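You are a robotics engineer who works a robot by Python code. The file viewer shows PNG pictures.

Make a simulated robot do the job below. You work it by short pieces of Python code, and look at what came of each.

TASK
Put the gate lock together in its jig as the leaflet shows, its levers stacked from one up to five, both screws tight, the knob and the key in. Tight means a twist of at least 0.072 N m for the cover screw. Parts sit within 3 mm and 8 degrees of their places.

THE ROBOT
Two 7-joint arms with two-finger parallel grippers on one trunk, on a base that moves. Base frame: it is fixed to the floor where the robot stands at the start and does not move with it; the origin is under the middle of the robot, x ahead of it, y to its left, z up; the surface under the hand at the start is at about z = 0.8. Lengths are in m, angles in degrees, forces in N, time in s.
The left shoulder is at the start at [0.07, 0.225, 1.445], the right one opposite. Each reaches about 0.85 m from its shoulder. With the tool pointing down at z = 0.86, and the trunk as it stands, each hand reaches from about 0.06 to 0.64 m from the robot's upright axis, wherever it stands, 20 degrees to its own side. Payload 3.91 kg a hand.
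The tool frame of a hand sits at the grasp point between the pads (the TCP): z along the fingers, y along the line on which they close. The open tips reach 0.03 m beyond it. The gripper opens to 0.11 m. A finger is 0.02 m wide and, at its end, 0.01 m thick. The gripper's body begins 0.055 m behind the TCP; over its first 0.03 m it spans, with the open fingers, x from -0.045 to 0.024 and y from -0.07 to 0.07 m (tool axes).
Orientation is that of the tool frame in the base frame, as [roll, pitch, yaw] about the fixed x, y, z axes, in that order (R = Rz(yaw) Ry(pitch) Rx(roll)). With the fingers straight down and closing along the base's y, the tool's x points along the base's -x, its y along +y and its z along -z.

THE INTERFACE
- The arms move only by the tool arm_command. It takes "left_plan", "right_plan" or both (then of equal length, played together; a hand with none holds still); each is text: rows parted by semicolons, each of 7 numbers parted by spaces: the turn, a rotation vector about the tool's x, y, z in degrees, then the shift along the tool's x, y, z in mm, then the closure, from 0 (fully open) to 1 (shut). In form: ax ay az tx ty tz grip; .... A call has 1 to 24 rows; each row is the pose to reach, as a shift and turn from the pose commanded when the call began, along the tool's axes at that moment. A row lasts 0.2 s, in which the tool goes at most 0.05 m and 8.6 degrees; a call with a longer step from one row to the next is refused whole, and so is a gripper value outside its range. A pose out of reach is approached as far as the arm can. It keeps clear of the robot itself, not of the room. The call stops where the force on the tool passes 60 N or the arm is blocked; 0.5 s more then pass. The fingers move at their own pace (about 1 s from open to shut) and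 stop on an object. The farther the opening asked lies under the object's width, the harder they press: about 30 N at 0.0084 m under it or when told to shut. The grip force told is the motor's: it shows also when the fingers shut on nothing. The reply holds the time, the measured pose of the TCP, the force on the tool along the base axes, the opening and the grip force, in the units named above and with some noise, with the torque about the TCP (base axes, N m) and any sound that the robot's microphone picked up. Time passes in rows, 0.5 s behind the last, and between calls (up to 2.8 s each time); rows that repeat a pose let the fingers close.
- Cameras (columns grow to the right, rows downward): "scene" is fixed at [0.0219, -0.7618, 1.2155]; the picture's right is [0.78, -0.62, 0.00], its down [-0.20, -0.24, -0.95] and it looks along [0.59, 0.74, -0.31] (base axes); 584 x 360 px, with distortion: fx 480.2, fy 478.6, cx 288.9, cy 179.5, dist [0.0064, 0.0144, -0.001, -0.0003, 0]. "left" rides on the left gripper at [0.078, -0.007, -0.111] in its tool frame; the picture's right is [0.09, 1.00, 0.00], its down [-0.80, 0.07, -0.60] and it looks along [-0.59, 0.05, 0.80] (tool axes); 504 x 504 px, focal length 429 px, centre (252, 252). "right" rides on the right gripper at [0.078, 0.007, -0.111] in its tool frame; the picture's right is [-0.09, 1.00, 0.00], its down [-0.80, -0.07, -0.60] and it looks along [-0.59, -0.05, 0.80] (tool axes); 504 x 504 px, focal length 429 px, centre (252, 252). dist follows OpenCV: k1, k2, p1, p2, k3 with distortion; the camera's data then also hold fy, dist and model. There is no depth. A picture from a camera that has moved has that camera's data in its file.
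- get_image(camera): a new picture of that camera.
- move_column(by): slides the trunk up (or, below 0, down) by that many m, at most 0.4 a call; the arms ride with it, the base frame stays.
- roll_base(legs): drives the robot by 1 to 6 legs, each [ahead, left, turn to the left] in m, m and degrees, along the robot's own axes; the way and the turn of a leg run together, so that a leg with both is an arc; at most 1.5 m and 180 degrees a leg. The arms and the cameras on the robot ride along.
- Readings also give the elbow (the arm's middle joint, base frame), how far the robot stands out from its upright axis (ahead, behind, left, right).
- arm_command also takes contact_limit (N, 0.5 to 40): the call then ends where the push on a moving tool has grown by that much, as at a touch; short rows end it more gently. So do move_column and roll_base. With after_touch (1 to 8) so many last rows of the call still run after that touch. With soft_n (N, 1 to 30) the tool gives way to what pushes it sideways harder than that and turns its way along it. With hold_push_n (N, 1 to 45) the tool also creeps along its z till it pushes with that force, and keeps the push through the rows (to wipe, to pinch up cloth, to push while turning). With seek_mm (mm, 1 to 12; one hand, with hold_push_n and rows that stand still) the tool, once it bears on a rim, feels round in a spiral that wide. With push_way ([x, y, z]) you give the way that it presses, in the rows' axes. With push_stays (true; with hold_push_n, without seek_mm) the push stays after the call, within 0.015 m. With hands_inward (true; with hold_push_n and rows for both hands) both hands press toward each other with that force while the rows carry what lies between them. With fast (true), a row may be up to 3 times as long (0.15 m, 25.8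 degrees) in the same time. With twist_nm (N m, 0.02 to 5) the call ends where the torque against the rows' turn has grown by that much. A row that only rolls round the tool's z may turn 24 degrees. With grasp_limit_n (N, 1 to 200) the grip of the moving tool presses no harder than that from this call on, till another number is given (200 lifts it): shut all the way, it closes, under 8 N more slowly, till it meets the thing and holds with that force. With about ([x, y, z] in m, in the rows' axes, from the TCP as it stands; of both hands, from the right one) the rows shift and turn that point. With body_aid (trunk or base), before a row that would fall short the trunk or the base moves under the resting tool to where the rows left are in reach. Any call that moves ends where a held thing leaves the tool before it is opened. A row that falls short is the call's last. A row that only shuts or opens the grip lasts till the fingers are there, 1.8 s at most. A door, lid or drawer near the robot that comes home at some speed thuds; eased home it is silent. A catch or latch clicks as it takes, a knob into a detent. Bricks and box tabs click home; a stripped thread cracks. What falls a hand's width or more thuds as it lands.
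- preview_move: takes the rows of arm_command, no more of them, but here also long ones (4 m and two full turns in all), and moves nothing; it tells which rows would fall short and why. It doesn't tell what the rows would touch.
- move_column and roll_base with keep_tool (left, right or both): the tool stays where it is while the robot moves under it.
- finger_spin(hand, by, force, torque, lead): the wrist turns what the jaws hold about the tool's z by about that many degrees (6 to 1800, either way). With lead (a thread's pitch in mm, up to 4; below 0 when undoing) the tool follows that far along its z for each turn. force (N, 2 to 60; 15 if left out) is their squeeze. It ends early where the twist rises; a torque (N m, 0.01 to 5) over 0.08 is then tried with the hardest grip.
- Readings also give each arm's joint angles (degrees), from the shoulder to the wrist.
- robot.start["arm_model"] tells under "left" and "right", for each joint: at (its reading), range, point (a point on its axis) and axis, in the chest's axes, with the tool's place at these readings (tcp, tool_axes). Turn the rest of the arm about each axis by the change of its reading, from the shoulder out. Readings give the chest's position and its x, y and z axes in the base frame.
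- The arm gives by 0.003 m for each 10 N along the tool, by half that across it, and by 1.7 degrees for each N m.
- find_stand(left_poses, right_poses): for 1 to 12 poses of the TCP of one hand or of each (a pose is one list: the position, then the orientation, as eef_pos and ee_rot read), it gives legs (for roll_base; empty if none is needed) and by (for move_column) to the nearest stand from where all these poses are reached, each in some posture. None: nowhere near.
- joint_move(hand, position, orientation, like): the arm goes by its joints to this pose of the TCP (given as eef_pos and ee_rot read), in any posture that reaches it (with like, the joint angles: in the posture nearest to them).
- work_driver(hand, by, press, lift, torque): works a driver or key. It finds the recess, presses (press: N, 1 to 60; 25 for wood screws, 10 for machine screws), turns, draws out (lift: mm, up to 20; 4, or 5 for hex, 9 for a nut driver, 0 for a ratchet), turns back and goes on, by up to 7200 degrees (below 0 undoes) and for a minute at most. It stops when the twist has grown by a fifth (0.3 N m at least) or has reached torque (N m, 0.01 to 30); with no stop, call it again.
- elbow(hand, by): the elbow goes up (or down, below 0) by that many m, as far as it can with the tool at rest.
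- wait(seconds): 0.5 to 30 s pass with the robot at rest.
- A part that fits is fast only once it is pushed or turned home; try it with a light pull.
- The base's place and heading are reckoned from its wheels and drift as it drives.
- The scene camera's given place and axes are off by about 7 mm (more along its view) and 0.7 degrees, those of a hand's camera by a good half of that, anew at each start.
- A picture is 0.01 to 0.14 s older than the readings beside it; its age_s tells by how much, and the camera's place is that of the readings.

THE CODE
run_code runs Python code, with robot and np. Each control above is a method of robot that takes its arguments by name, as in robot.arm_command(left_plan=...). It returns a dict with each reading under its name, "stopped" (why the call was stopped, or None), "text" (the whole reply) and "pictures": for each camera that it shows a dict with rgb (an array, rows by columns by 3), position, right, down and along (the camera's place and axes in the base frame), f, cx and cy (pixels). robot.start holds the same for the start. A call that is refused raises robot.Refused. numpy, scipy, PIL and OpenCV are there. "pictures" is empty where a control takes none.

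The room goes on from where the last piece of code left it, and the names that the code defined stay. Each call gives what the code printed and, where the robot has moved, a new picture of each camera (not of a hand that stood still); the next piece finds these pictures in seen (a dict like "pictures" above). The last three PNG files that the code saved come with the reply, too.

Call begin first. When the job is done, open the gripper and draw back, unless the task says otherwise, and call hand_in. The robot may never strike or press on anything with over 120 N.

Request:
begin()

```text
The code runs in /workdir/runs/start0.
clock: 0.0
left_eef_pos: [0.4265, 0.244, 1.1539]
left_ee_rot: [179.9, -0.1, 179.9]
left_wrist_force: [-0.6, 0.3, 0.5]
left_torque: [0.03, 0.01, -0.02]
left_grip_width: 0.11
left_grip_force: 0.1
left_joint angles: [-54.2, 134.4, 38.9, 116.5, -58.4, 11.5, 153.1]
left_elbow: [0.256, 0.4305, 1.5596]
right_eef_pos: [0.569, -0.1227, 1.0715]
right_ee_rot: [-180.0, -0.1, -180.0]
right_wrist_force: [0.1, 0.0, -0.4]
right_torque: [-0.04, 0.01, -0.01]
right_grip_width: 0.1098
right_grip_force: 0.0
right_joint angles: [27.6, -8.7, -1.1, 76.2, -27.3, -105.9, 31.4]
right_elbow: [0.2242, -0.1812, 1.1907]
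trunk travel left (down, up): [-0.94, 0.0]
robot x, y, heading: [0.0006, 0.001, 0.1]
stands out: [0.621, 0.265, 0.511, 0.287]
chest position: [0.0024, 0.0012, 1.4457]
chest axes: [[1.0, 0.0, -0.002], [0.0, 1.0, -0.0005], [0.002, 0.0005, 1.0]]
at 0 s; pictures: scene, right, left
```

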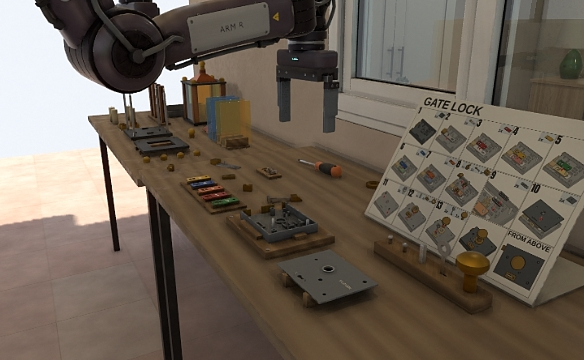

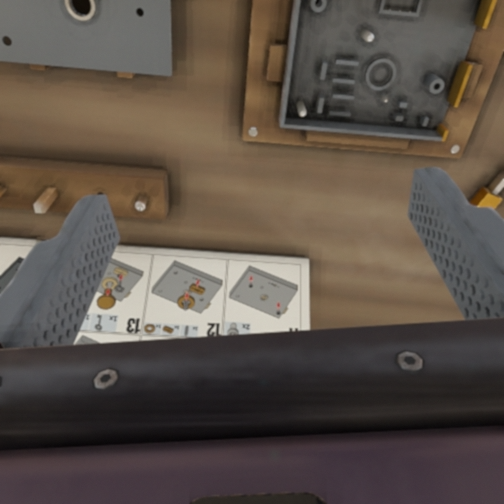

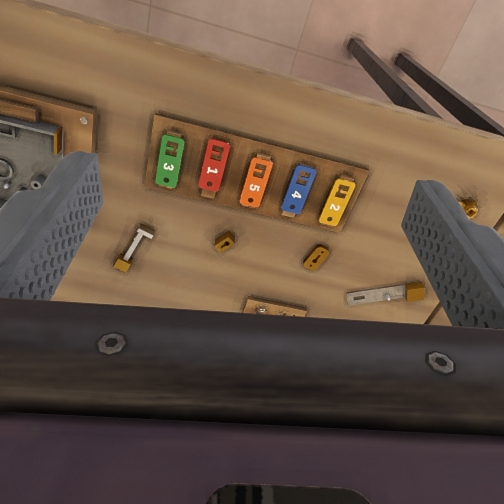

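```python
import numpy as np, cv2, json
from PIL import Image
print(robot.start.keys())
for k,v in robot.start.items():
    if k not in('pictures','text'): print(k,v)
for k,p in robot.start['pictures'].items():
    print(k,{a:(b if a!='rgb' else b.shape) for a,b in p.items()})
p=robot.start['pictures']['scene']['rgb']
Image.fromarray(p).resize((1752,1080),Image.LANCZOS).save('a.png')
print([m for m in dir(robot) if not m.startswith('_')])
```

```text
dict_keys(['stopped', 'text', 'clock', 'left_eef_pos', 'left_ee_rot', 'left_wrist_force', 'left_torque', 'left_grip_width', 'left_grip_force', 'left_joint angles', 'left_elbow', 'right_eef_pos', 'right_ee_rot', 'right_wrist_force', 'right_torque', 'right_grip_width', 'right_grip_force', 'right_joint angles', 'right_elbow', 'trunk travel left (down, up)', 'robot x, y, heading', 'stands out', 'chest position', 'chest axes', 'pictures', 'arm_model'])
stopped None
clock 0.0
left_eef_pos [0.4265, 0.244, 1.1539]
left_ee_rot [179.9, -0.1, 179.9]
left_wrist_force [-0.6, 0.3, 0.5]
left_torque [0.03, 0.01, -0.02]
left_grip_width 0.11
left_grip_force 0.1
left_joint angles [-54.2, 134.4, 38.9, 116.5, -58.4, 11.5, 153.1]
left_elbow [0.256, 0.4305, 1.5596]
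right_eef_pos [0.569, -0.1227, 1.0715]
right_ee_rot [-180.0, -0.1, -180.0]
right_wrist_force [0.1, 0.0, -0.4]
right_torque [-0.04, 0.01, -0.01]
right_grip_width 0.1098
right_grip_force 0.0
right_joint angles [27.6, -8.7, -1.1, 76.2, -27.3, -105.9, 31.4]
right_elbow [0.2242, -0.1812, 1.1907]
trunk travel left (down, up) [-0.94, 0.0]
robot x, y, heading [0.0006, 0.001, 0.1]
stands out [0.621, 0.265, 0.511, 0.287]
chest position [0.0024, 0.0012, 1.4457]
chest axes [[1.0, 0.0, -0.002], [0.0, 1.0, -0.0005], [0.002, 0.0005, 1.0]]
arm_model {'left': {'at': [-54.23, 134.36, 38.9, 116.51, -58.42, 11.53, 153.07], 'range': [[-66.0, 170.0], [-23.0, 147.0], [-147.0, 147.0], [2.0, 144.0], [-84.0, 84.0], [-115.0, 115.0], [-172.0, 172.0]], 'point': [[0.067, 0.1543, -0.0003], [0.067, 0.2243, -0.0003], [0.118, 0.2886, 0.0367], [0.2534, 0.4299, 0.1154], [0.4079, 0.236, -0.0264], [0.4215, 0.2428, -0.0999], [0.4216, 0.2428, -0.1549]], 'axis': [[0.0, -1.0, -0.0005], [0.5861, 0.0004, -0.8102], [-0.5664, -0.7148, -0.4101], [-0.0828, 0.5445, -0.8347], [-0.8729, -0.4437, -0.2029], [-0.453, 0.8915, -0.0009], [-0.0031, -0.0005, 1.0]], 'slides': [False, False, False, False, False, False, False], 'tcp': [0.4221, 0.2429, -0.2899], 'tool_axes': [[-1.0, 0.0, -0.0031], [0.0, 1.0, 0.0005], [0.0031, 0.0005, -1.0]]}, 'right': {'at': [27.61, -8.71, -1.12, 76.23, -27.27, -105.87, 31.42], 'range': [[-66.0, 170.0], [-23.0, 147.0], [-147.0, 147.0], [2.0, 144.0], [-84.0, 84.0], [-115.0, 115.0], [-172.0, 172.0]], 'point': [[0.067, -0.1557, -0.0004], [0.067, -0.2257, -0.0005], [0.1084, -0.212, -0.0792], [0.2227, -0.1798, -0.2536], [0.5032, -0.1613, -0.2027], [0.5647, -0.1237, -0.182], [0.5649, -0.1237, -0.237]], 'axis': [[0.0, -1.0, -0.0005], [-0.8852, 0.0002, -0.4652], [0.4598, 0.1519, -0.8749], [0.0878, -0.9882,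 -0.1255], [0.2363, 0.143, -0.9611], [0.5213, -0.8533, 0.0012], [0.0031, 0.0005, -1.0]], 'slides': [False, False, False, False, False, False, False], 'tcp': [0.5653, -0.1236, -0.372], 'tool_axes': [[-1.0, -0.0001, -0.0031], [-0.0001, 1.0, 0.0005], [0.0031, 0.0005, -1.0]]}}
scene {'position': array([ 0.0219, -0.7618,  1.2155]), 'right': array([ 0.7808, -0.6248,  0.    ]), 'down': array([-0.1953, -0.244 , -0.9499]), 'along': array([ 0.5935,  0.7417, -0.3125]), 'f': 480.2, 'cx': 288.9, 'cy': 179.5, 'fy': 478.6, 'dist': array([ 0.0064,  0.0144, -0.001 , -0.0003,  0.    ]), 'model': 'radial', 'age_s': 0.047, 'rgb': (360, 584, 3)}
right {'position': array([ 0.4905, -0.1162,  1.1839]), 'right': array([0.0883, 0.9961, 0.    ]), 'down': array([ 0.8025, -0.0712,  0.5925]), 'along': array([ 0.5901, -0.0523, -0.8056]), 'f': 428.9, 'cx': 252.0, 'cy': 252.0, 'age_s': 0.042, 'rgb': (504, 504, 3)}
left {'position': array([0.3489, 0.237 , 1.2655]), 'right': array([-8.850e-02,  9.961e-01,  1.000e-04]), 'down': array([0.8018, 0.0712, 0.5934]), 'along': array([ 0.591 ,  0.0526, -0.8049]), 'f': 428.9, 'cx': 252.0, 'cy': 252.0, 'age_s': 0.042, 'rgb': (504, 504, 3)}
['Refused', 'start']
at 0 s; pictures: a.png
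```

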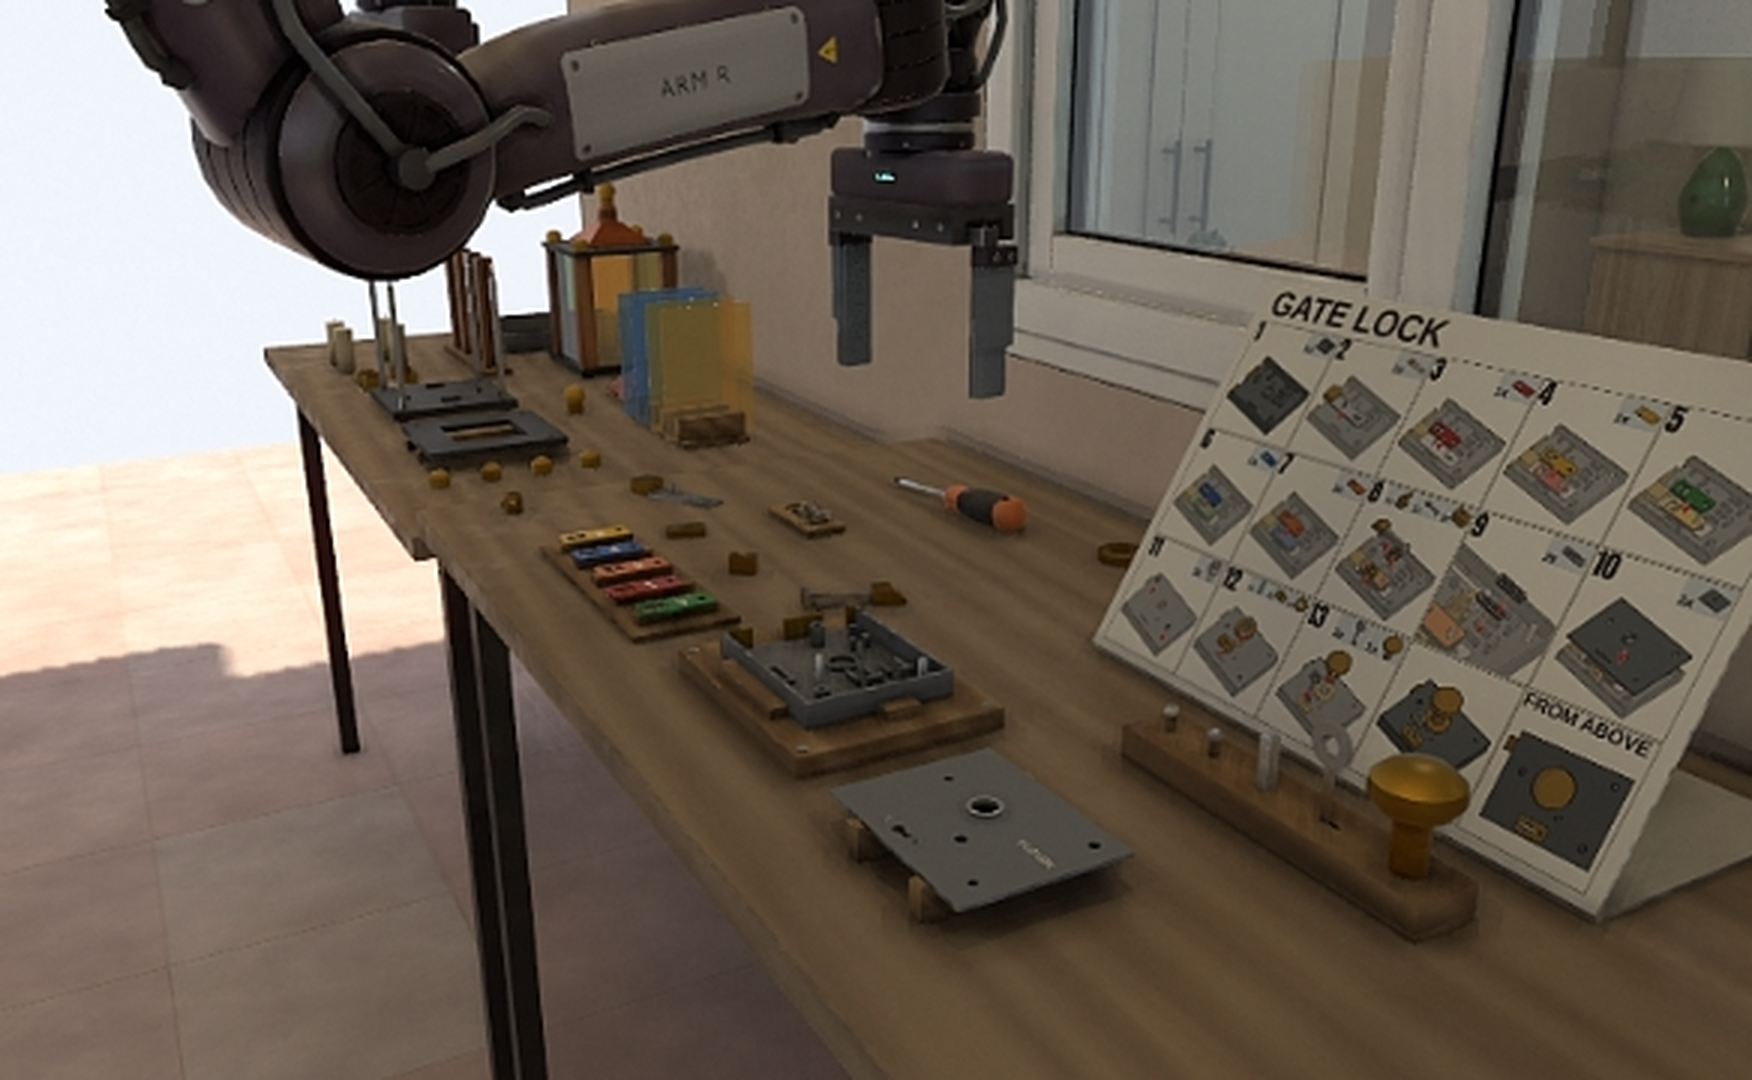

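```python
from scipy.spatial.transform import Rotation as Rot
import time, pickle
np.set_printoptions(precision=4,suppress=True,linewidth=160)
def ray(p,u,v):
    if 'dist' in p:
        K=np.array([[p['f'],0,p['cx']],[0,p['fy'],p['cy']],[0,0,1]])
        x,y=cv2.undistortPoints(np.array([[[u,v]]],float),K,np.array(p['dist']))[0,0]
    else:
        x,y=(u-p['cx'])/p['f'],(v-p['cy'])/p['f']
    d=np.array(p['along'])+x*np.array(p['right'])+y*np.array(p['down'])
    return d/np.linalg.norm(d)
def onz(p,u,v,z):
    d=ray(p,u,v); o=np.array(p['position']); return o+d*(z-o[2])/d[2]
def proj(p,X):
    X=np.asarray(X,float); d=X-np.array(p['position'])
    x=d@np.array(p['right']);y=d@np.array(p['down']);z=d@np.array(p['along'])
    x=x/z;y=y/z
    if 'dist' in p:
        k1,k2,p1,p2,k3=p['dist'];r2=x*x+y*y;s=1+k1*r2+k2*r2*r2+k3*r2**3
        x,y=x*s+2*p1*x*y+p2*(r2+2*x*x),y*s+p1*(r2+2*y*y)+2*p2*x*y
        return np.stack([p['cx']+p['f']*x,p['cy']+p['fy']*y],-1)
    return np.stack([p['cx']+p['f']*x,p['cy']+p['f']*y],-1)
def tri(obs):
    A=np.zeros((3,3));b=np.zeros(3)
    for p,u,v in obs:
        d=ray(p,u,v);M=np.eye(3)-np.outer(d,d);A+=M;b+=M@np.array(p['position'])
    X=np.linalg.solve(A,b)
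    return X,[np.round(proj(p,X)-[u,v],1) for p,u,v in obs]
S=robot.start['pictures']
sc=S['scene']
for n,(u,v) in dict(leafBL=(365,215),leafBR=(533,307),driver_tip=(298,161),driver_end=(341,172),ring=(372,185),rackL=(375,250),rackR=(472,312),jigFL=(227,224),jigFR=(266,258),jigBR=(334,241),springs=(269,175),tblfront1=(145,185),tblfront2=(285,358)).items():
    print(n,onz(sc,u,v,0.8))
print(tri([(sc,267.5,249.5),(S['right'],253,131)]))
print(tri([(sc,231,217),(S['left'],84,120)]))
for n,(u,v) in dict(l3=(170,165),l1=(213,170),l5=(256,185),l4=(299,192),l2=(337,205),latch=(135,247),foll=(225,241),esc=(316,257),bolt=(385,294),x=(468,209)).items():
    print(n,onz(S['left'],u,v,0.805))
```

```text
leafBL [ 0.7843 -0.0842  0.8   ]
leafBR [ 0.7111 -0.4971  0.8   ]
driver_tip [0.9497 0.352  0.8   ]
driver_end [0.973  0.1843 0.8   ]
ring [0.955  0.0485 0.8   ]
rackL [ 0.669  -0.2166  0.8   ]
rackR [ 0.6262 -0.4468  0.8   ]
jigFL [0.514 0.067 0.8  ]
jigFR [ 0.487  -0.1129  0.8   ]
jigBR [ 0.6354 -0.1388  0.8   ]
springs [0.7925 0.2919 0.8   ]
tblfront1 [0.4811 0.4275 0.8   ]
tblfront2 [ 0.3424 -0.3532  0.8   ]
(array([ 0.5691, -0.1017,  0.8142]), [array([ 29. , -12.3]), array([ 25.6, -75.1])])
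(array([0.5251, 0.0708, 0.8112]), [array([-0.7,  0.4]), array([-0.6,  1.6])])
l3 [0.5705 0.1612 0.805 ]
l1 [0.5724 0.2111 0.805 ]
l5 [0.5874 0.263  0.805 ]
l4 [0.5922 0.3157 0.805 ]
l2 [0.606  0.3652 0.805 ]
latch [0.6925 0.1122 0.805 ]
foll [0.6723 0.2303 0.805 ]
esc [0.6877 0.3536 0.805 ]
bolt [0.7448 0.4642 0.805 ]
x [0.5972 0.5285 0.805 ]
at 0 s; pictures: none, as the robot has not moved
```

```python
ST={'r':robot.start}
def upd(r):
    for k,v in r.items():
        if k not in('pictures',): ST.setdefault('all',{})[k]=v
    ST['r']=r
    return r
upd(robot.start)
def RPY(r): return Rot.from_euler('xyz',r,degrees=True).as_matrix()
def pose(h):
    a=ST['all']; return np.array(a[h+'_eef_pos'],float),RPY(a[h+'_ee_rot'])
def rpy(R): return Rot.from_matrix(R).as_euler('xyz',degrees=True)
def Rz(a): return Rot.from_euler('z',a,degrees=True).as_matrix()
def Ry(a): return Rot.from_euler('y',a,degrees=True).as_matrix()
def Rx(a): return Rot.from_euler('x',a,degrees=True).as_matrix()
R0=np.diag([-1.,1,-1])
def Rd(yaw=0,tilt=0):
    # fingers down, turned by yaw about vertical; tilt>0 leans fingertips forward (away from camera side)
    return Rz(yaw)@Ry(-tilt)@R0
GR={'left':0.0,'right':0.0}
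def rows_to(h,P,R,grip=None,step=0.045,astep=8.0,p0=None,R0_=None):
    p,Rc=pose(h)
    g=GR[h] if grip is None else grip
    dp=Rc.T@(np.array(P)-p); rv=Rot.from_matrix(Rc.T@R).as_rotvec(degrees=True)
    n=int(max(1,np.ceil(np.linalg.norm(dp)/step),np.ceil(np.linalg.norm(rv)/astep)))
    return [list(rv*i/n)+list(dp*1000*i/n)+[g] for i in range(1,n+1)]
def fmt(rows): return '; '.join(' '.join('%.4f'%x for x in r) for r in rows)
def cmd(h,rows,**kw):
    r=robot.arm_command(**{h+'_plan':fmt(rows)},**kw); upd(r); GR[h]=rows[-1][6]
    if r['stopped']: print('STOPPED:',r['stopped'])
    return r
def show(h):
    a=ST['all']
    print(h,'pos',a[h+'_eef_pos'],'rot',a[h+'_ee_rot'],'F',a[h+'_wrist_force'],'T',a[h+'_torque'],'w',a[h+'_grip_width'],'gf',a[h+'_grip_force'],'t',a['clock'])
def go(h,P,R=None,grip=None,step=0.045,astep=8.0,hold=0,quiet=False,**kw):
    if R is None: R=pose(h)[1]
    while True:
        rows=rows_to(h,P,R,grip,step,astep)
        if len(rows)+hold<=24:
            r=cmd(h,rows+[rows[-1]]*hold,**kw);break
        r=cmd(h,rows[:min(24,len(rows)-1)],**kw)
        if r['stopped']: break
    if not quiet: show(h)
    return r
def prev(h,P,R):
    rows=rows_to(h,P,R)
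    if len(rows)>24: rows=rows_to(h,P,R,step=0.1,astep=20)
    r=robot.preview_move(**{h+'_plan':fmt(rows)}); print(r['text'])
CAMT={'left':np.array([0.078,-0.007,-0.111]),'right':np.array([0.078,0.007,-0.111])}
def snap(c):
    r=robot.get_image(camera=c); 
    return r['pictures'][c]
def save(p,name,s=2,rot=False,box=None):
    im=p['rgb'] if isinstance(p,dict) else p
    if box is not None: im=im[box[1]:box[3],box[0]:box[2]]
    if rot: im=im[::-1,::-1]
    im=cv2.resize(np.ascontiguousarray(im),None,fx=s,fy=s,interpolation=cv2.INTER_CUBIC)
    Image.fromarray(im).save(name)
print(onz(S['right'],310,257,0.8))
prev('right',[0.60,-0.25,1.13],Rd(-10,30))
r=robot.get_image(camera='right');print(r.keys());print(r['text'])
```

```text
[ 0.7844 -0.077   0.8   ]
every row is in reach
dict_keys(['stopped', 'text', 'taken', 'pictures'])
taken
at 0 s; pictures: scene
```

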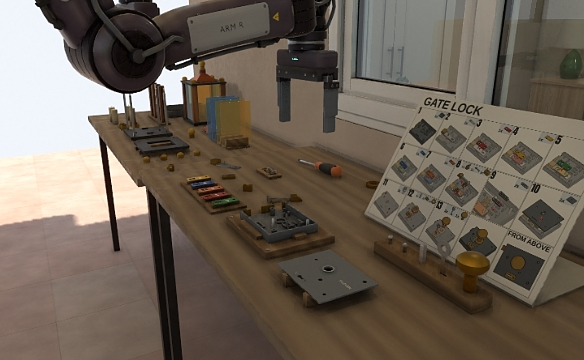

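```python
from scipy.optimize import least_squares
BL=np.array([0.784,-0.08,0.8]); e=np.array([-0.174,-0.985,0]); n=np.array([0.985,-0.174,0])
s=least_squares(lambda q: proj(sc,BL+q[0]*n+np.array([0,0,q[1]]))-[424,94],[0.1,0.2]);print(s.x,np.hypot(*s.x),np.degrees(np.arctan2(*s.x)))
LU=(s.x[0]*n+np.array([0,0,s.x[1]])); LC=BL+LU/2+e*0.21; print(LC)
r=go('right',[0.56,-0.25,1.10],Rd(-10,30))
save(r['pictures']['right'],'a.png',2,True)
```

```text
[0.1517 0.2616] 0.30239863280681584 30.10548582989443
[ 0.8222 -0.3     0.9308]
right pos [0.561, -0.2493, 1.1024] rot [180.0, 30.0, 170.1] F [-0.3, 0.6, 0.4] T [0.0, -0.03, 0.04] w 0.1098 gf 0.1 t 1.9
Traceback (most recent call last):
  File "code4", line 7, in <module>
    save(r['pictures']['right'],'a.png',2,True)
         ~~~~~~~~~~~~~^^^^^^^^^
KeyError: 'right'
at 2 s; pictures: scene, right
```

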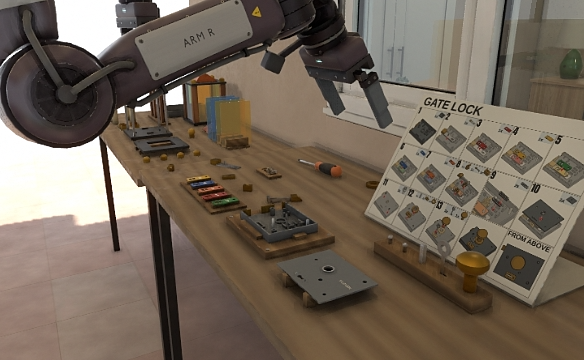

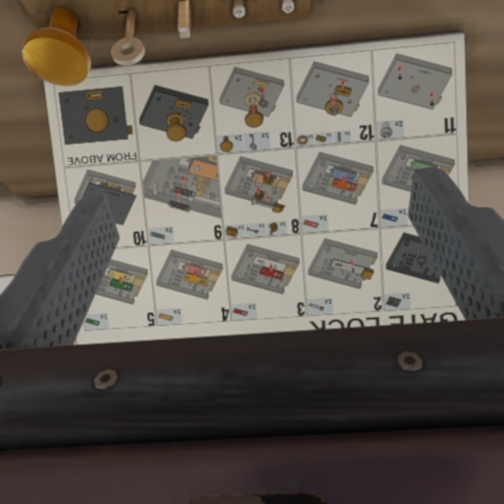

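```python
p=seen['right']
LN=np.cross(e,LU); LN/=np.linalg.norm(LN)
if LN[2]<0: LN=-LN
print(LN)
def onplane(p,u,v,P0,N):
    d=ray(p,u,v);o=np.array(p['position']);return o+d*((P0-o)@N)/(d@N)
for uv in [(463,33),(45,83),(413,85),(332,92),(251,100),(175,110),(97,120),(342,178),(262,185),(185,192),(345,262),(268,270),(192,277)]:
    X=onplane(p,*uv,BL,LN); print(uv,X,(X-BL)@e,(X-BL)@LU/np.linalg.norm(LU))
def camR(h):
    p=robot.start['pictures'][h]; R=RPY(robot.start[h+'_ee_rot'])
    return R.T@np.stack([p['right'],p['down'],p['along']],1)
CAMR={h:camR(h) for h in('left','right')}
print(CAMR)
def lookpose(h,X,R,dist,uv=(252,150)):
    d=CAMR[h]@np.array([(uv[0]-252)/428.9,(uv[1]-252)/428.9,1]); d/=np.linalg.norm(d)
    return np.array(X)-R@(d*dist+CAMT[h])
def LP(a,b): return BL+e*a+LU/np.linalg.norm(LU)*b
for a,b,t in [(0.09,0.22,45),(0.21,0.22,45),(0.33,0.22,45),(0.09,0.13,40),(0.21,0.13,40),(0.09,0.05,30)]:
    R=Rd(-10,t);P=lookpose('right',LP(a,b),R,0.20)
    tips=[P+R@np.array([x,y,0.03]) for x in(-.01,.01) for y in (-.065,.065)]
    print(P,min((T-BL)@LN for T in tips),P+R@CAMT['right'])
```

```text
[-0.8519  0.1505  0.5017]
(463, 33) [ 0.7858 -0.0793  0.8028] -0.001031210017214742 0.003265140687878449
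(45, 83) [ 0.7166 -0.4993  0.8113] 0.424753390483983 0.013014448173216505
(413, 85) [ 0.7994 -0.1326  0.8418] 0.04910966613697725 0.04837631752121432
(332, 92) [ 0.7851 -0.2122  0.8416] 0.13001535652546578 0.0480500123514006
(251, 100) [ 0.7711 -0.2935  0.8421] 0.21253729853022776 0.048703528551570965
(175, 110) [ 0.7589 -0.3717  0.8448] 0.29169369595353567 0.051812933065811986
(97, 120) [ 0.7459 -0.4535  0.8474] 0.374553473843017 0.054803815272403786
(342, 178) [ 0.8289 -0.2144  0.9166] 0.12456377118567276 0.13480063118045696
(262, 185) [ 0.8148 -0.2964  0.9171] 0.2077576679668046 0.1353871793277989
(185, 192) [ 0.801  -0.3768  0.9179] 0.2893852498292647 0.13623586929421494
(345, 262) [ 0.8722 -0.2236  0.9927] 0.1260933308197768 0.22281903246561663
(268, 270) [ 0.8593 -0.3046  0.9951] 0.20809620058252506 0.22559388938176372
(192, 277) [ 0.8458 -0.3859  0.9967] 0.29053795249319625 0.22740870642775873
{'left': array([[ 0.0902, -0.8006, -0.5923],
       [ 0.9959,  0.0736,  0.0522],
       [ 0.0018, -0.5947,  0.804 ]]), 'right': array([[-0.0883, -0.8015, -0.5915],
       [ 0.9961, -0.0712, -0.0523],
       [-0.0002, -0.5939,  0.8046]])}
[ 0.8261 -0.179   1.0419] 0.039001715866570134 [ 0.6957 -0.1489  1.0653]
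[ 0.8053 -0.2972  1.0419] 0.03900171586657016 [ 0.6749 -0.2671  1.0653]
[ 0.7844 -0.4154  1.0419] 0.03900171586657016 [ 0.654  -0.3853  1.0653]
[ 0.7863 -0.172   0.9684] 0.03704782284505077 [ 0.6584 -0.1423  1.0033]
[ 0.7654 -0.2902  0.9684] 0.03704782284505079 [ 0.6375 -0.2605  1.0033]
[ 0.7571 -0.1668  0.9065] 0.032310782502512236 [ 0.6371 -0.1385  0.9636]
at 2 s; pictures: none, as the robot has not moved
```

```python
for a,b,t in [(0.09,0.22,45),(0.33,0.22,45),(0.21,0.13,40),(0.09,0.05,30)]:
    R=Rd(-10,t);P=lookpose('right',LP(a,b),R,0.20)
    prev('right',P,R)
```

```text
right hand would fall short: row 7 (row 7: the arm is stretched; short by 0.023 m and 1.0 degrees; the last pose is in reach with the trunk moved by -0.05 m; with body_aid the robot looks for a place from which the rows are in reach)
every row is in reach
right hand would fall short: row 6 (row 6: joint 4 at its end (1 is at the shoulder); short by 0.006 m and 0.0 degrees; the last pose is in reach with the trunk moved by -0.15 m; with body_aid the robot looks for a place from which the rows are in reach)
right hand would fall short: row 6, 7 (row 6: the arm is stretched; short by 0.007 m and 0.0 degrees; the last pose is in reach with the trunk moved by -0.1 m; with body_aid the robot looks for a place from which the rows are in reach)
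at 2 s; pictures: scene
```

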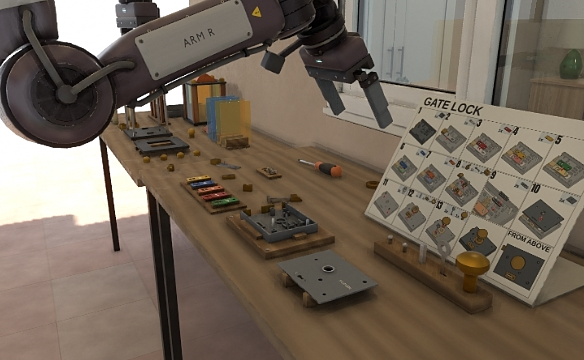

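```python
r=upd(robot.move_column(by=-0.13,keep_tool='both'));print(r['text'])
LF={}
def rect(p,a0,a1,b0,b1,ppm=7000):
    A,B=np.meshgrid(np.arange(a0,a1,1/ppm),np.arange(b1,b0,-1/ppm))
    X=BL+A[...,None]*e+B[...,None]*LU/np.linalg.norm(LU)
    uv=proj(p,X).astype(np.float32)
    return cv2.remap(p['rgb'],uv[...,0],uv[...,1],cv2.INTER_CUBIC)
def leaf(a,b,t,name,dist=0.2,h='right'):
    R=Rd(-10,t);P=lookpose(h,LP(a,b),R,dist)
    r=go(h,P,R,hold=2); p=snap(h); LF[(a,b)]=p
    Image.fromarray(rect(p,a-0.1,a+0.1,b-0.06,b+0.06)).save(name)
leaf(0.09,0.22,45,'a.png');leaf(0.21,0.22,45,'b.png');leaf(0.33,0.22,45,'c.png')
```

```text
clock: 4.2
left_eef_pos: [0.4263, 0.2448, 1.1547]
left_ee_rot: [179.9, -0.1, 179.9]
left_wrist_force: [-1.0, -0.1, -0.5]
left_torque: [-0.02, 0.04, 0.05]
left_grip_width: 0.11
left_grip_force: 0.0
left_joint angles: [-39.3, 132.7, 43.5, 118.2, -70.0, 25.5, 151.7]
left_elbow: [0.2157, 0.4373, 1.4903]
right_eef_pos: [0.561, -0.2497, 1.1025]
right_ee_rot: [180.0, 30.0, 170.0]
right_wrist_force: [-0.2, -0.2, -1.1]
right_torque: [0.0, 0.0, -0.01]
right_grip_width: 0.1098
right_grip_force: 0.2
right_joint angles: [17.9, -2.4, 8.8, 112.1, -30.3, -100.7, 29.5]
right_elbow: [0.1812, -0.2143, 1.0566]
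right hand out of reach, approached as far as the arm can: row 1
trunk travel left (down, up): [-0.831, 0.109]
robot x, y, heading: [0.0006, 0.001, 0.1]
stands out: [0.594, 0.265, 0.516, 0.32]
chest position: [0.0027, 0.0005, 1.335]
chest axes: [[1.0, 0.0, -0.0018], [0.0, 1.0, -0.0003], [0.0018, 0.0003, 1.0]]
right pos [0.8244, -0.1795, 1.0391] rot [179.9, 45.0, 170.0] F [-0.1, 0.6, 1.4] T [-0.01, -0.02, 0.0] w 0.1098 gf 0.0 t 6.5
right pos [0.8047, -0.2979, 1.0442] rot [180.0, 45.0, 170.0] F [0.7, -0.4, 1.1] T [-0.01, -0.02, 0.0] w 0.1098 gf 0.0 t 7.7
right pos [0.787, -0.4125, 1.0415] rot [180.0, 45.0, 170.0] F [0.3, -0.4, 0.2] T [0.02, -0.02, -0.01] w 0.1098 gf 0.1 t 9.4
at 9 s; pictures: scene, right, a.png, b.png, c.png
```

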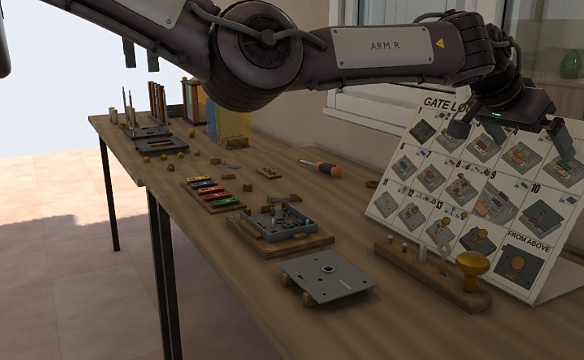

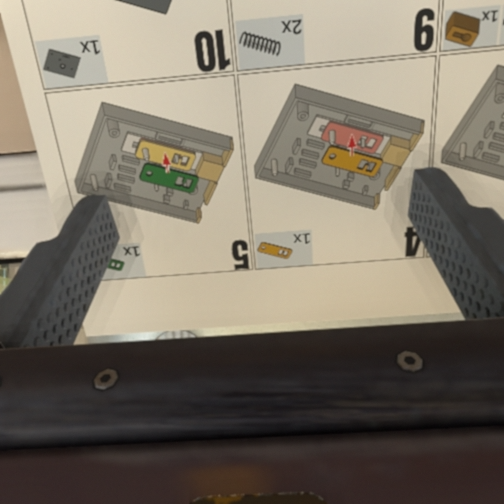

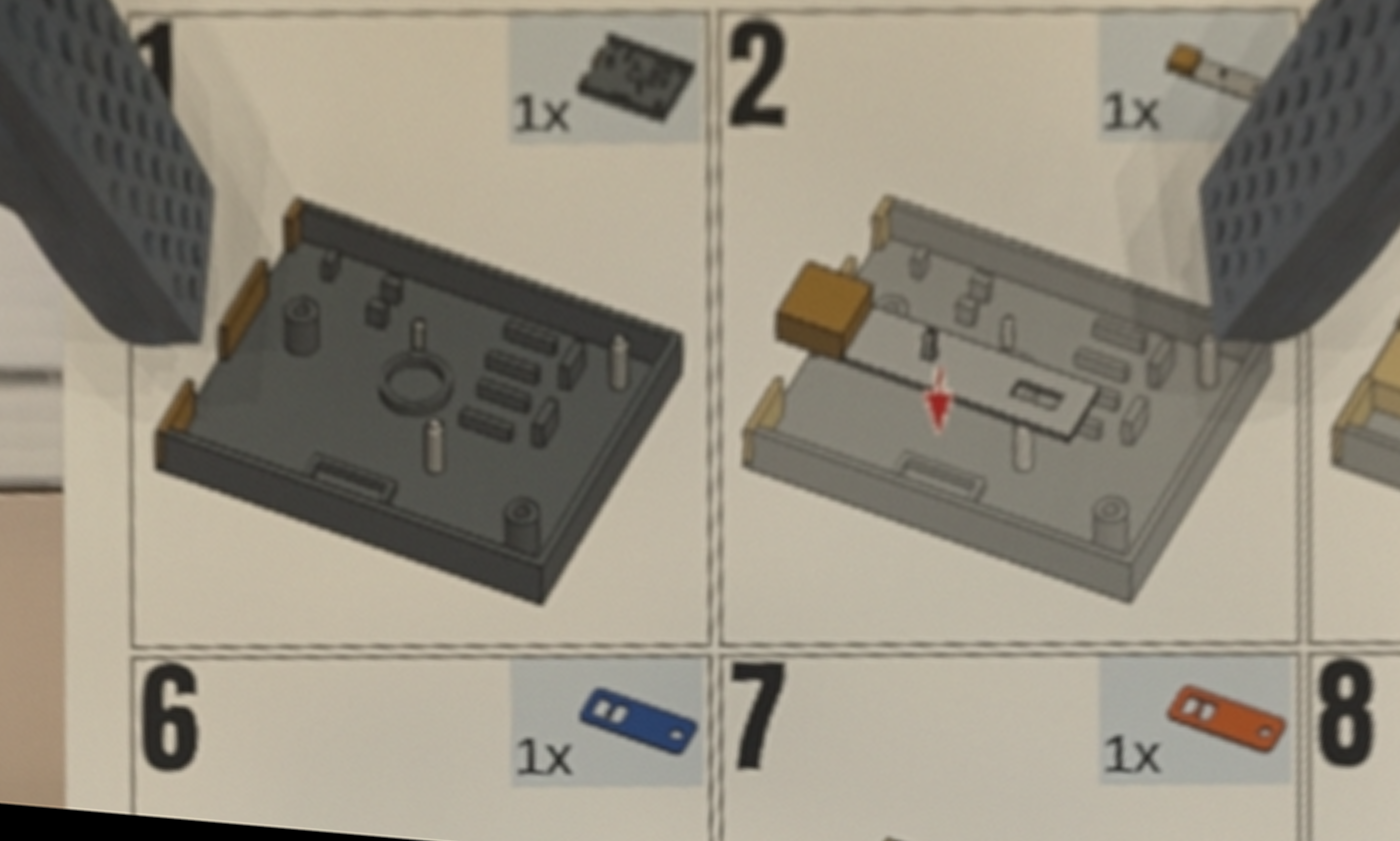

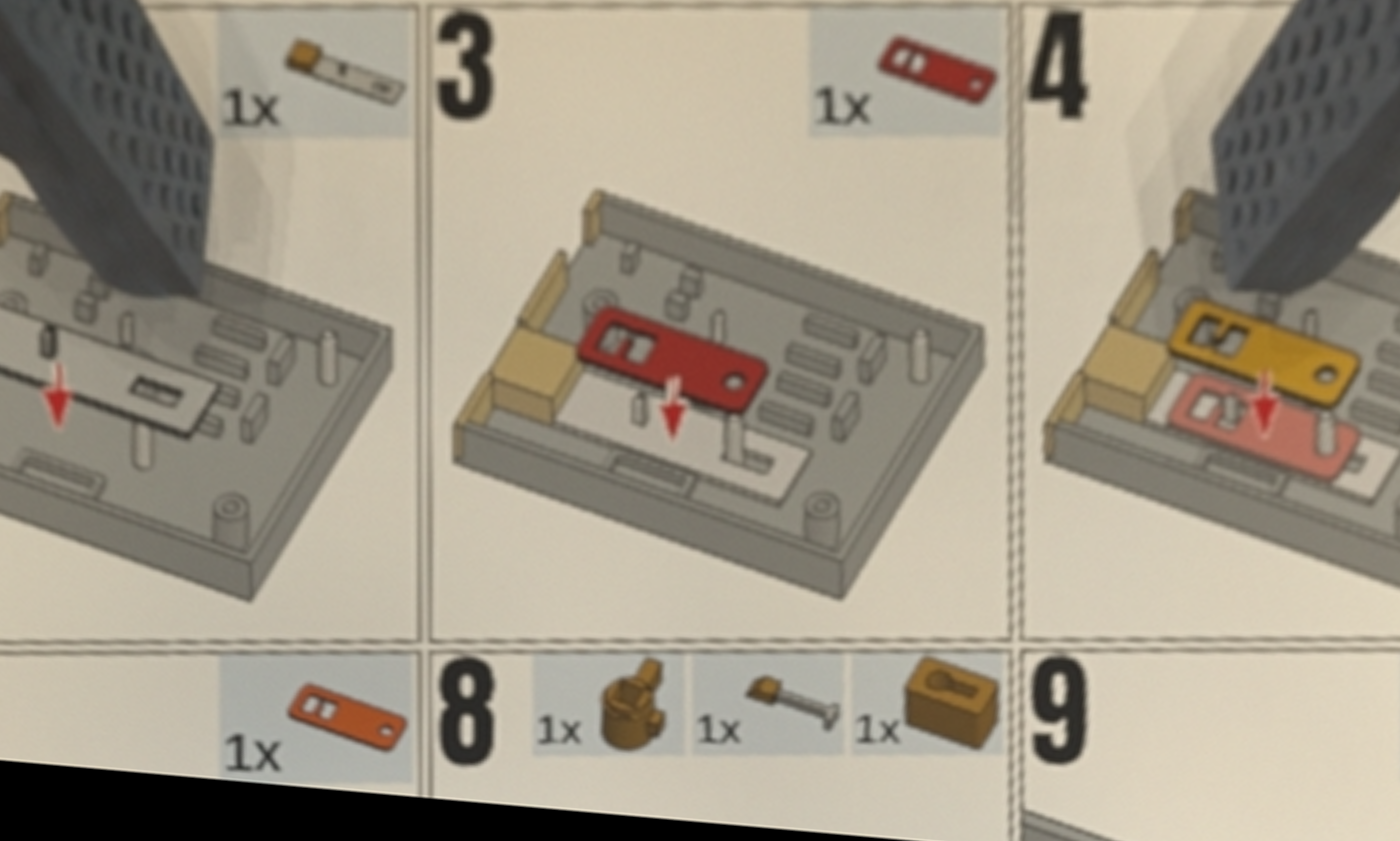

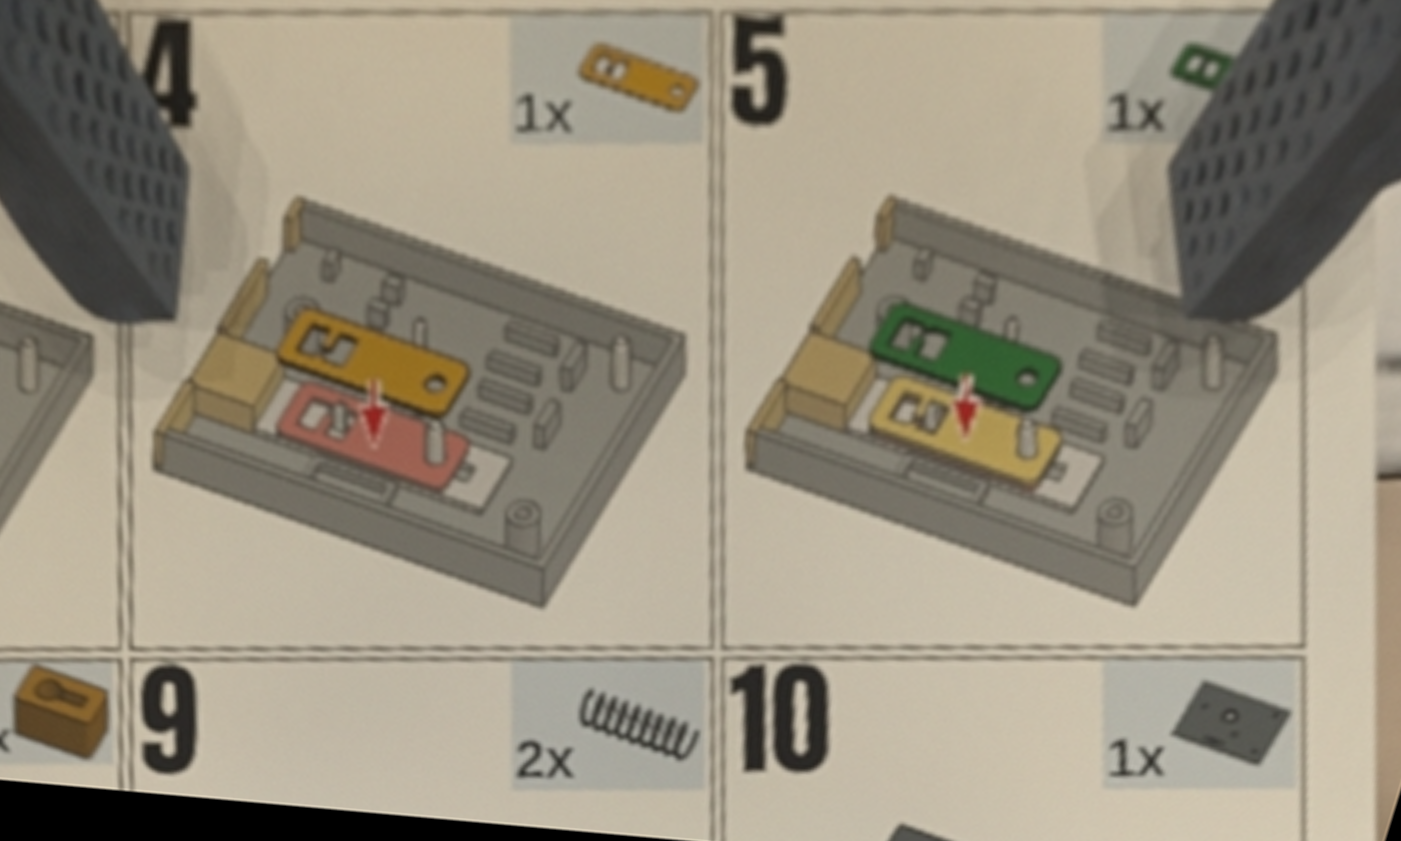

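```python
leaf(0.33,0.135,42,'c.png',0.195);leaf(0.21,0.135,42,'b.png',0.19);leaf(0.09,0.135,42,'a.png',0.2)
print(ST['all']['right_elbow'])
```

```text
right pos [0.7487, -0.4102, 0.9688] rot [-179.8, 42.0, 170.2] F [-0.7, 0.5, 0.2] T [0.03, 0.01, 0.02] w 0.1098 gf 0.1 t 10.4
right pos [0.7736, -0.294, 0.9692] rot [179.7, 42.0, 169.7] F [1.0, 0.6, 0.9] T [-0.01, -0.05, 0.01] w 0.1098 gf 0.0 t 11.7
right pos [0.7886, -0.1722, 0.9699] rot [-179.6, 41.9, 170.1] F [0.3, -0.1, 0.4] T [0.0, -0.01, -0.02] w 0.1098 gf 0.0 t 13.6
[0.3155, -0.2359, 1.1647]
at 14 s; pictures: scene, right, c.png, b.png, a.png
```

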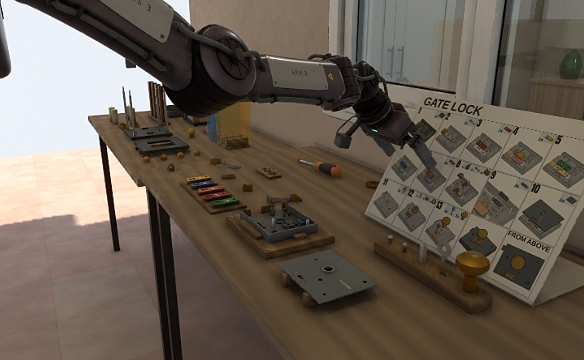

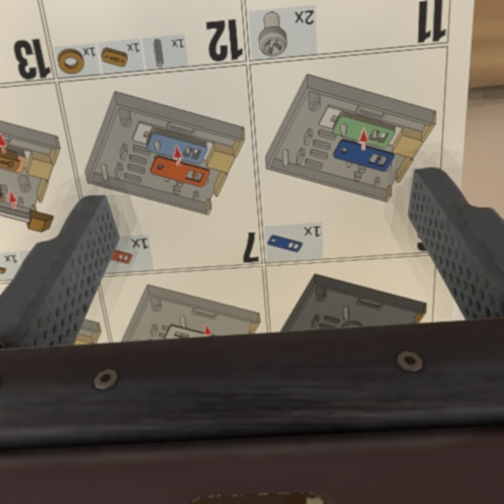

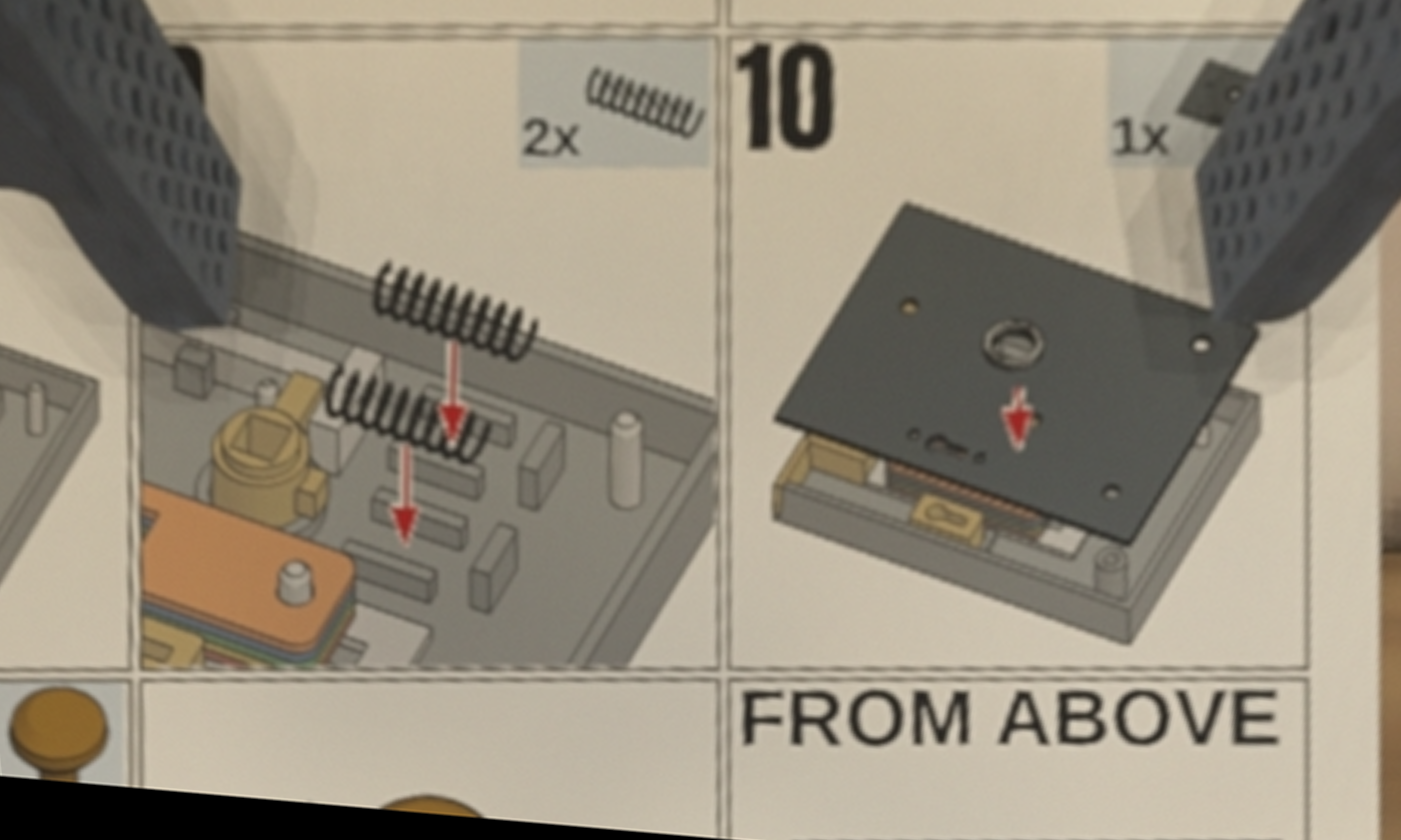

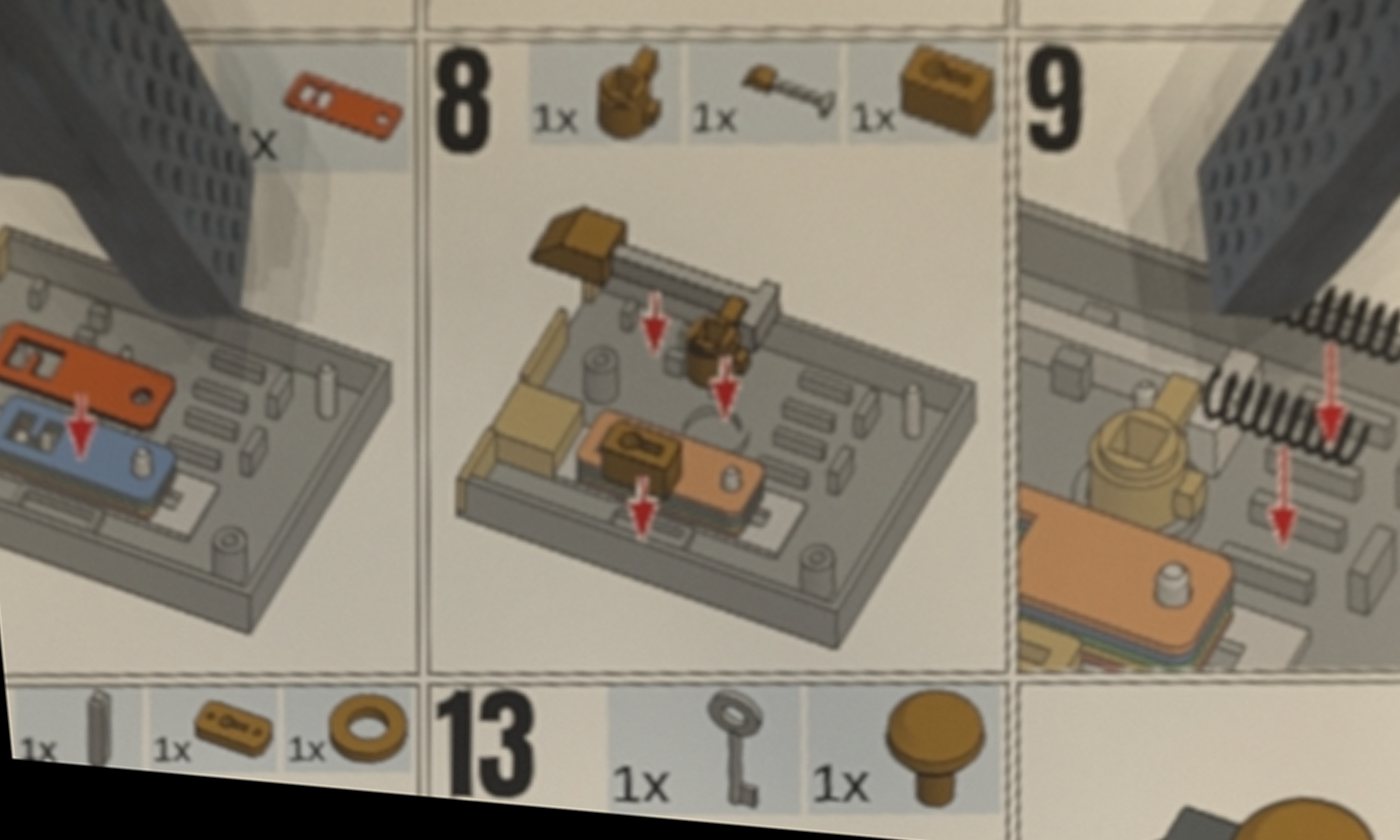

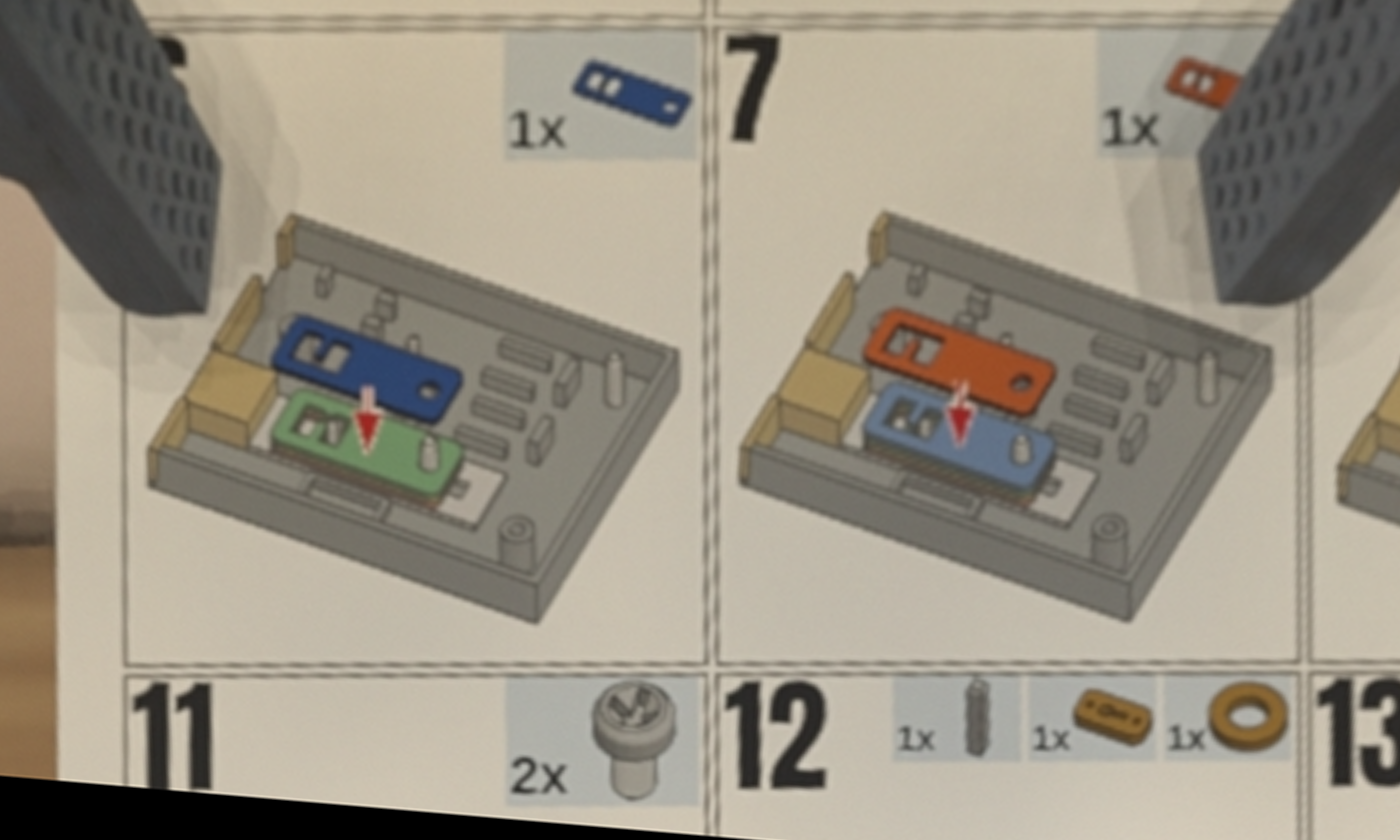

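```python
leaf(0.09,0.052,32,'a.png',0.205);leaf(0.21,0.052,32,'b.png',0.2);leaf(0.33,0.052,32,'c.png',0.205)
print(ST['all']['right_elbow'])
```

```text
right pos [0.751, -0.1628, 0.9086] rot [-179.9, 32.1, 170.0] F [0.6, -0.2, -0.7] T [-0.02, 0.0, 0.0] w 0.1098 gf 0.1 t 14.6
right pos [0.7333, -0.2842, 0.9064] rot [180.0, 32.1, 170.1] F [-0.5, 0.6, 0.0] T [0.01, 0.01, 0.0] w 0.1098 gf 0.2 t 15.9
right pos [0.7154, -0.405, 0.9086] rot [180.0, 32.0, 170.1] F [-0.5, -0.5, 0.0] T [0.0, -0.01, 0.02] w 0.1098 gf 0.1 t 17.1
[0.2703, -0.3374, 1.1437]
at 17 s; pictures: scene, right, a.png, b.png, c.png
```

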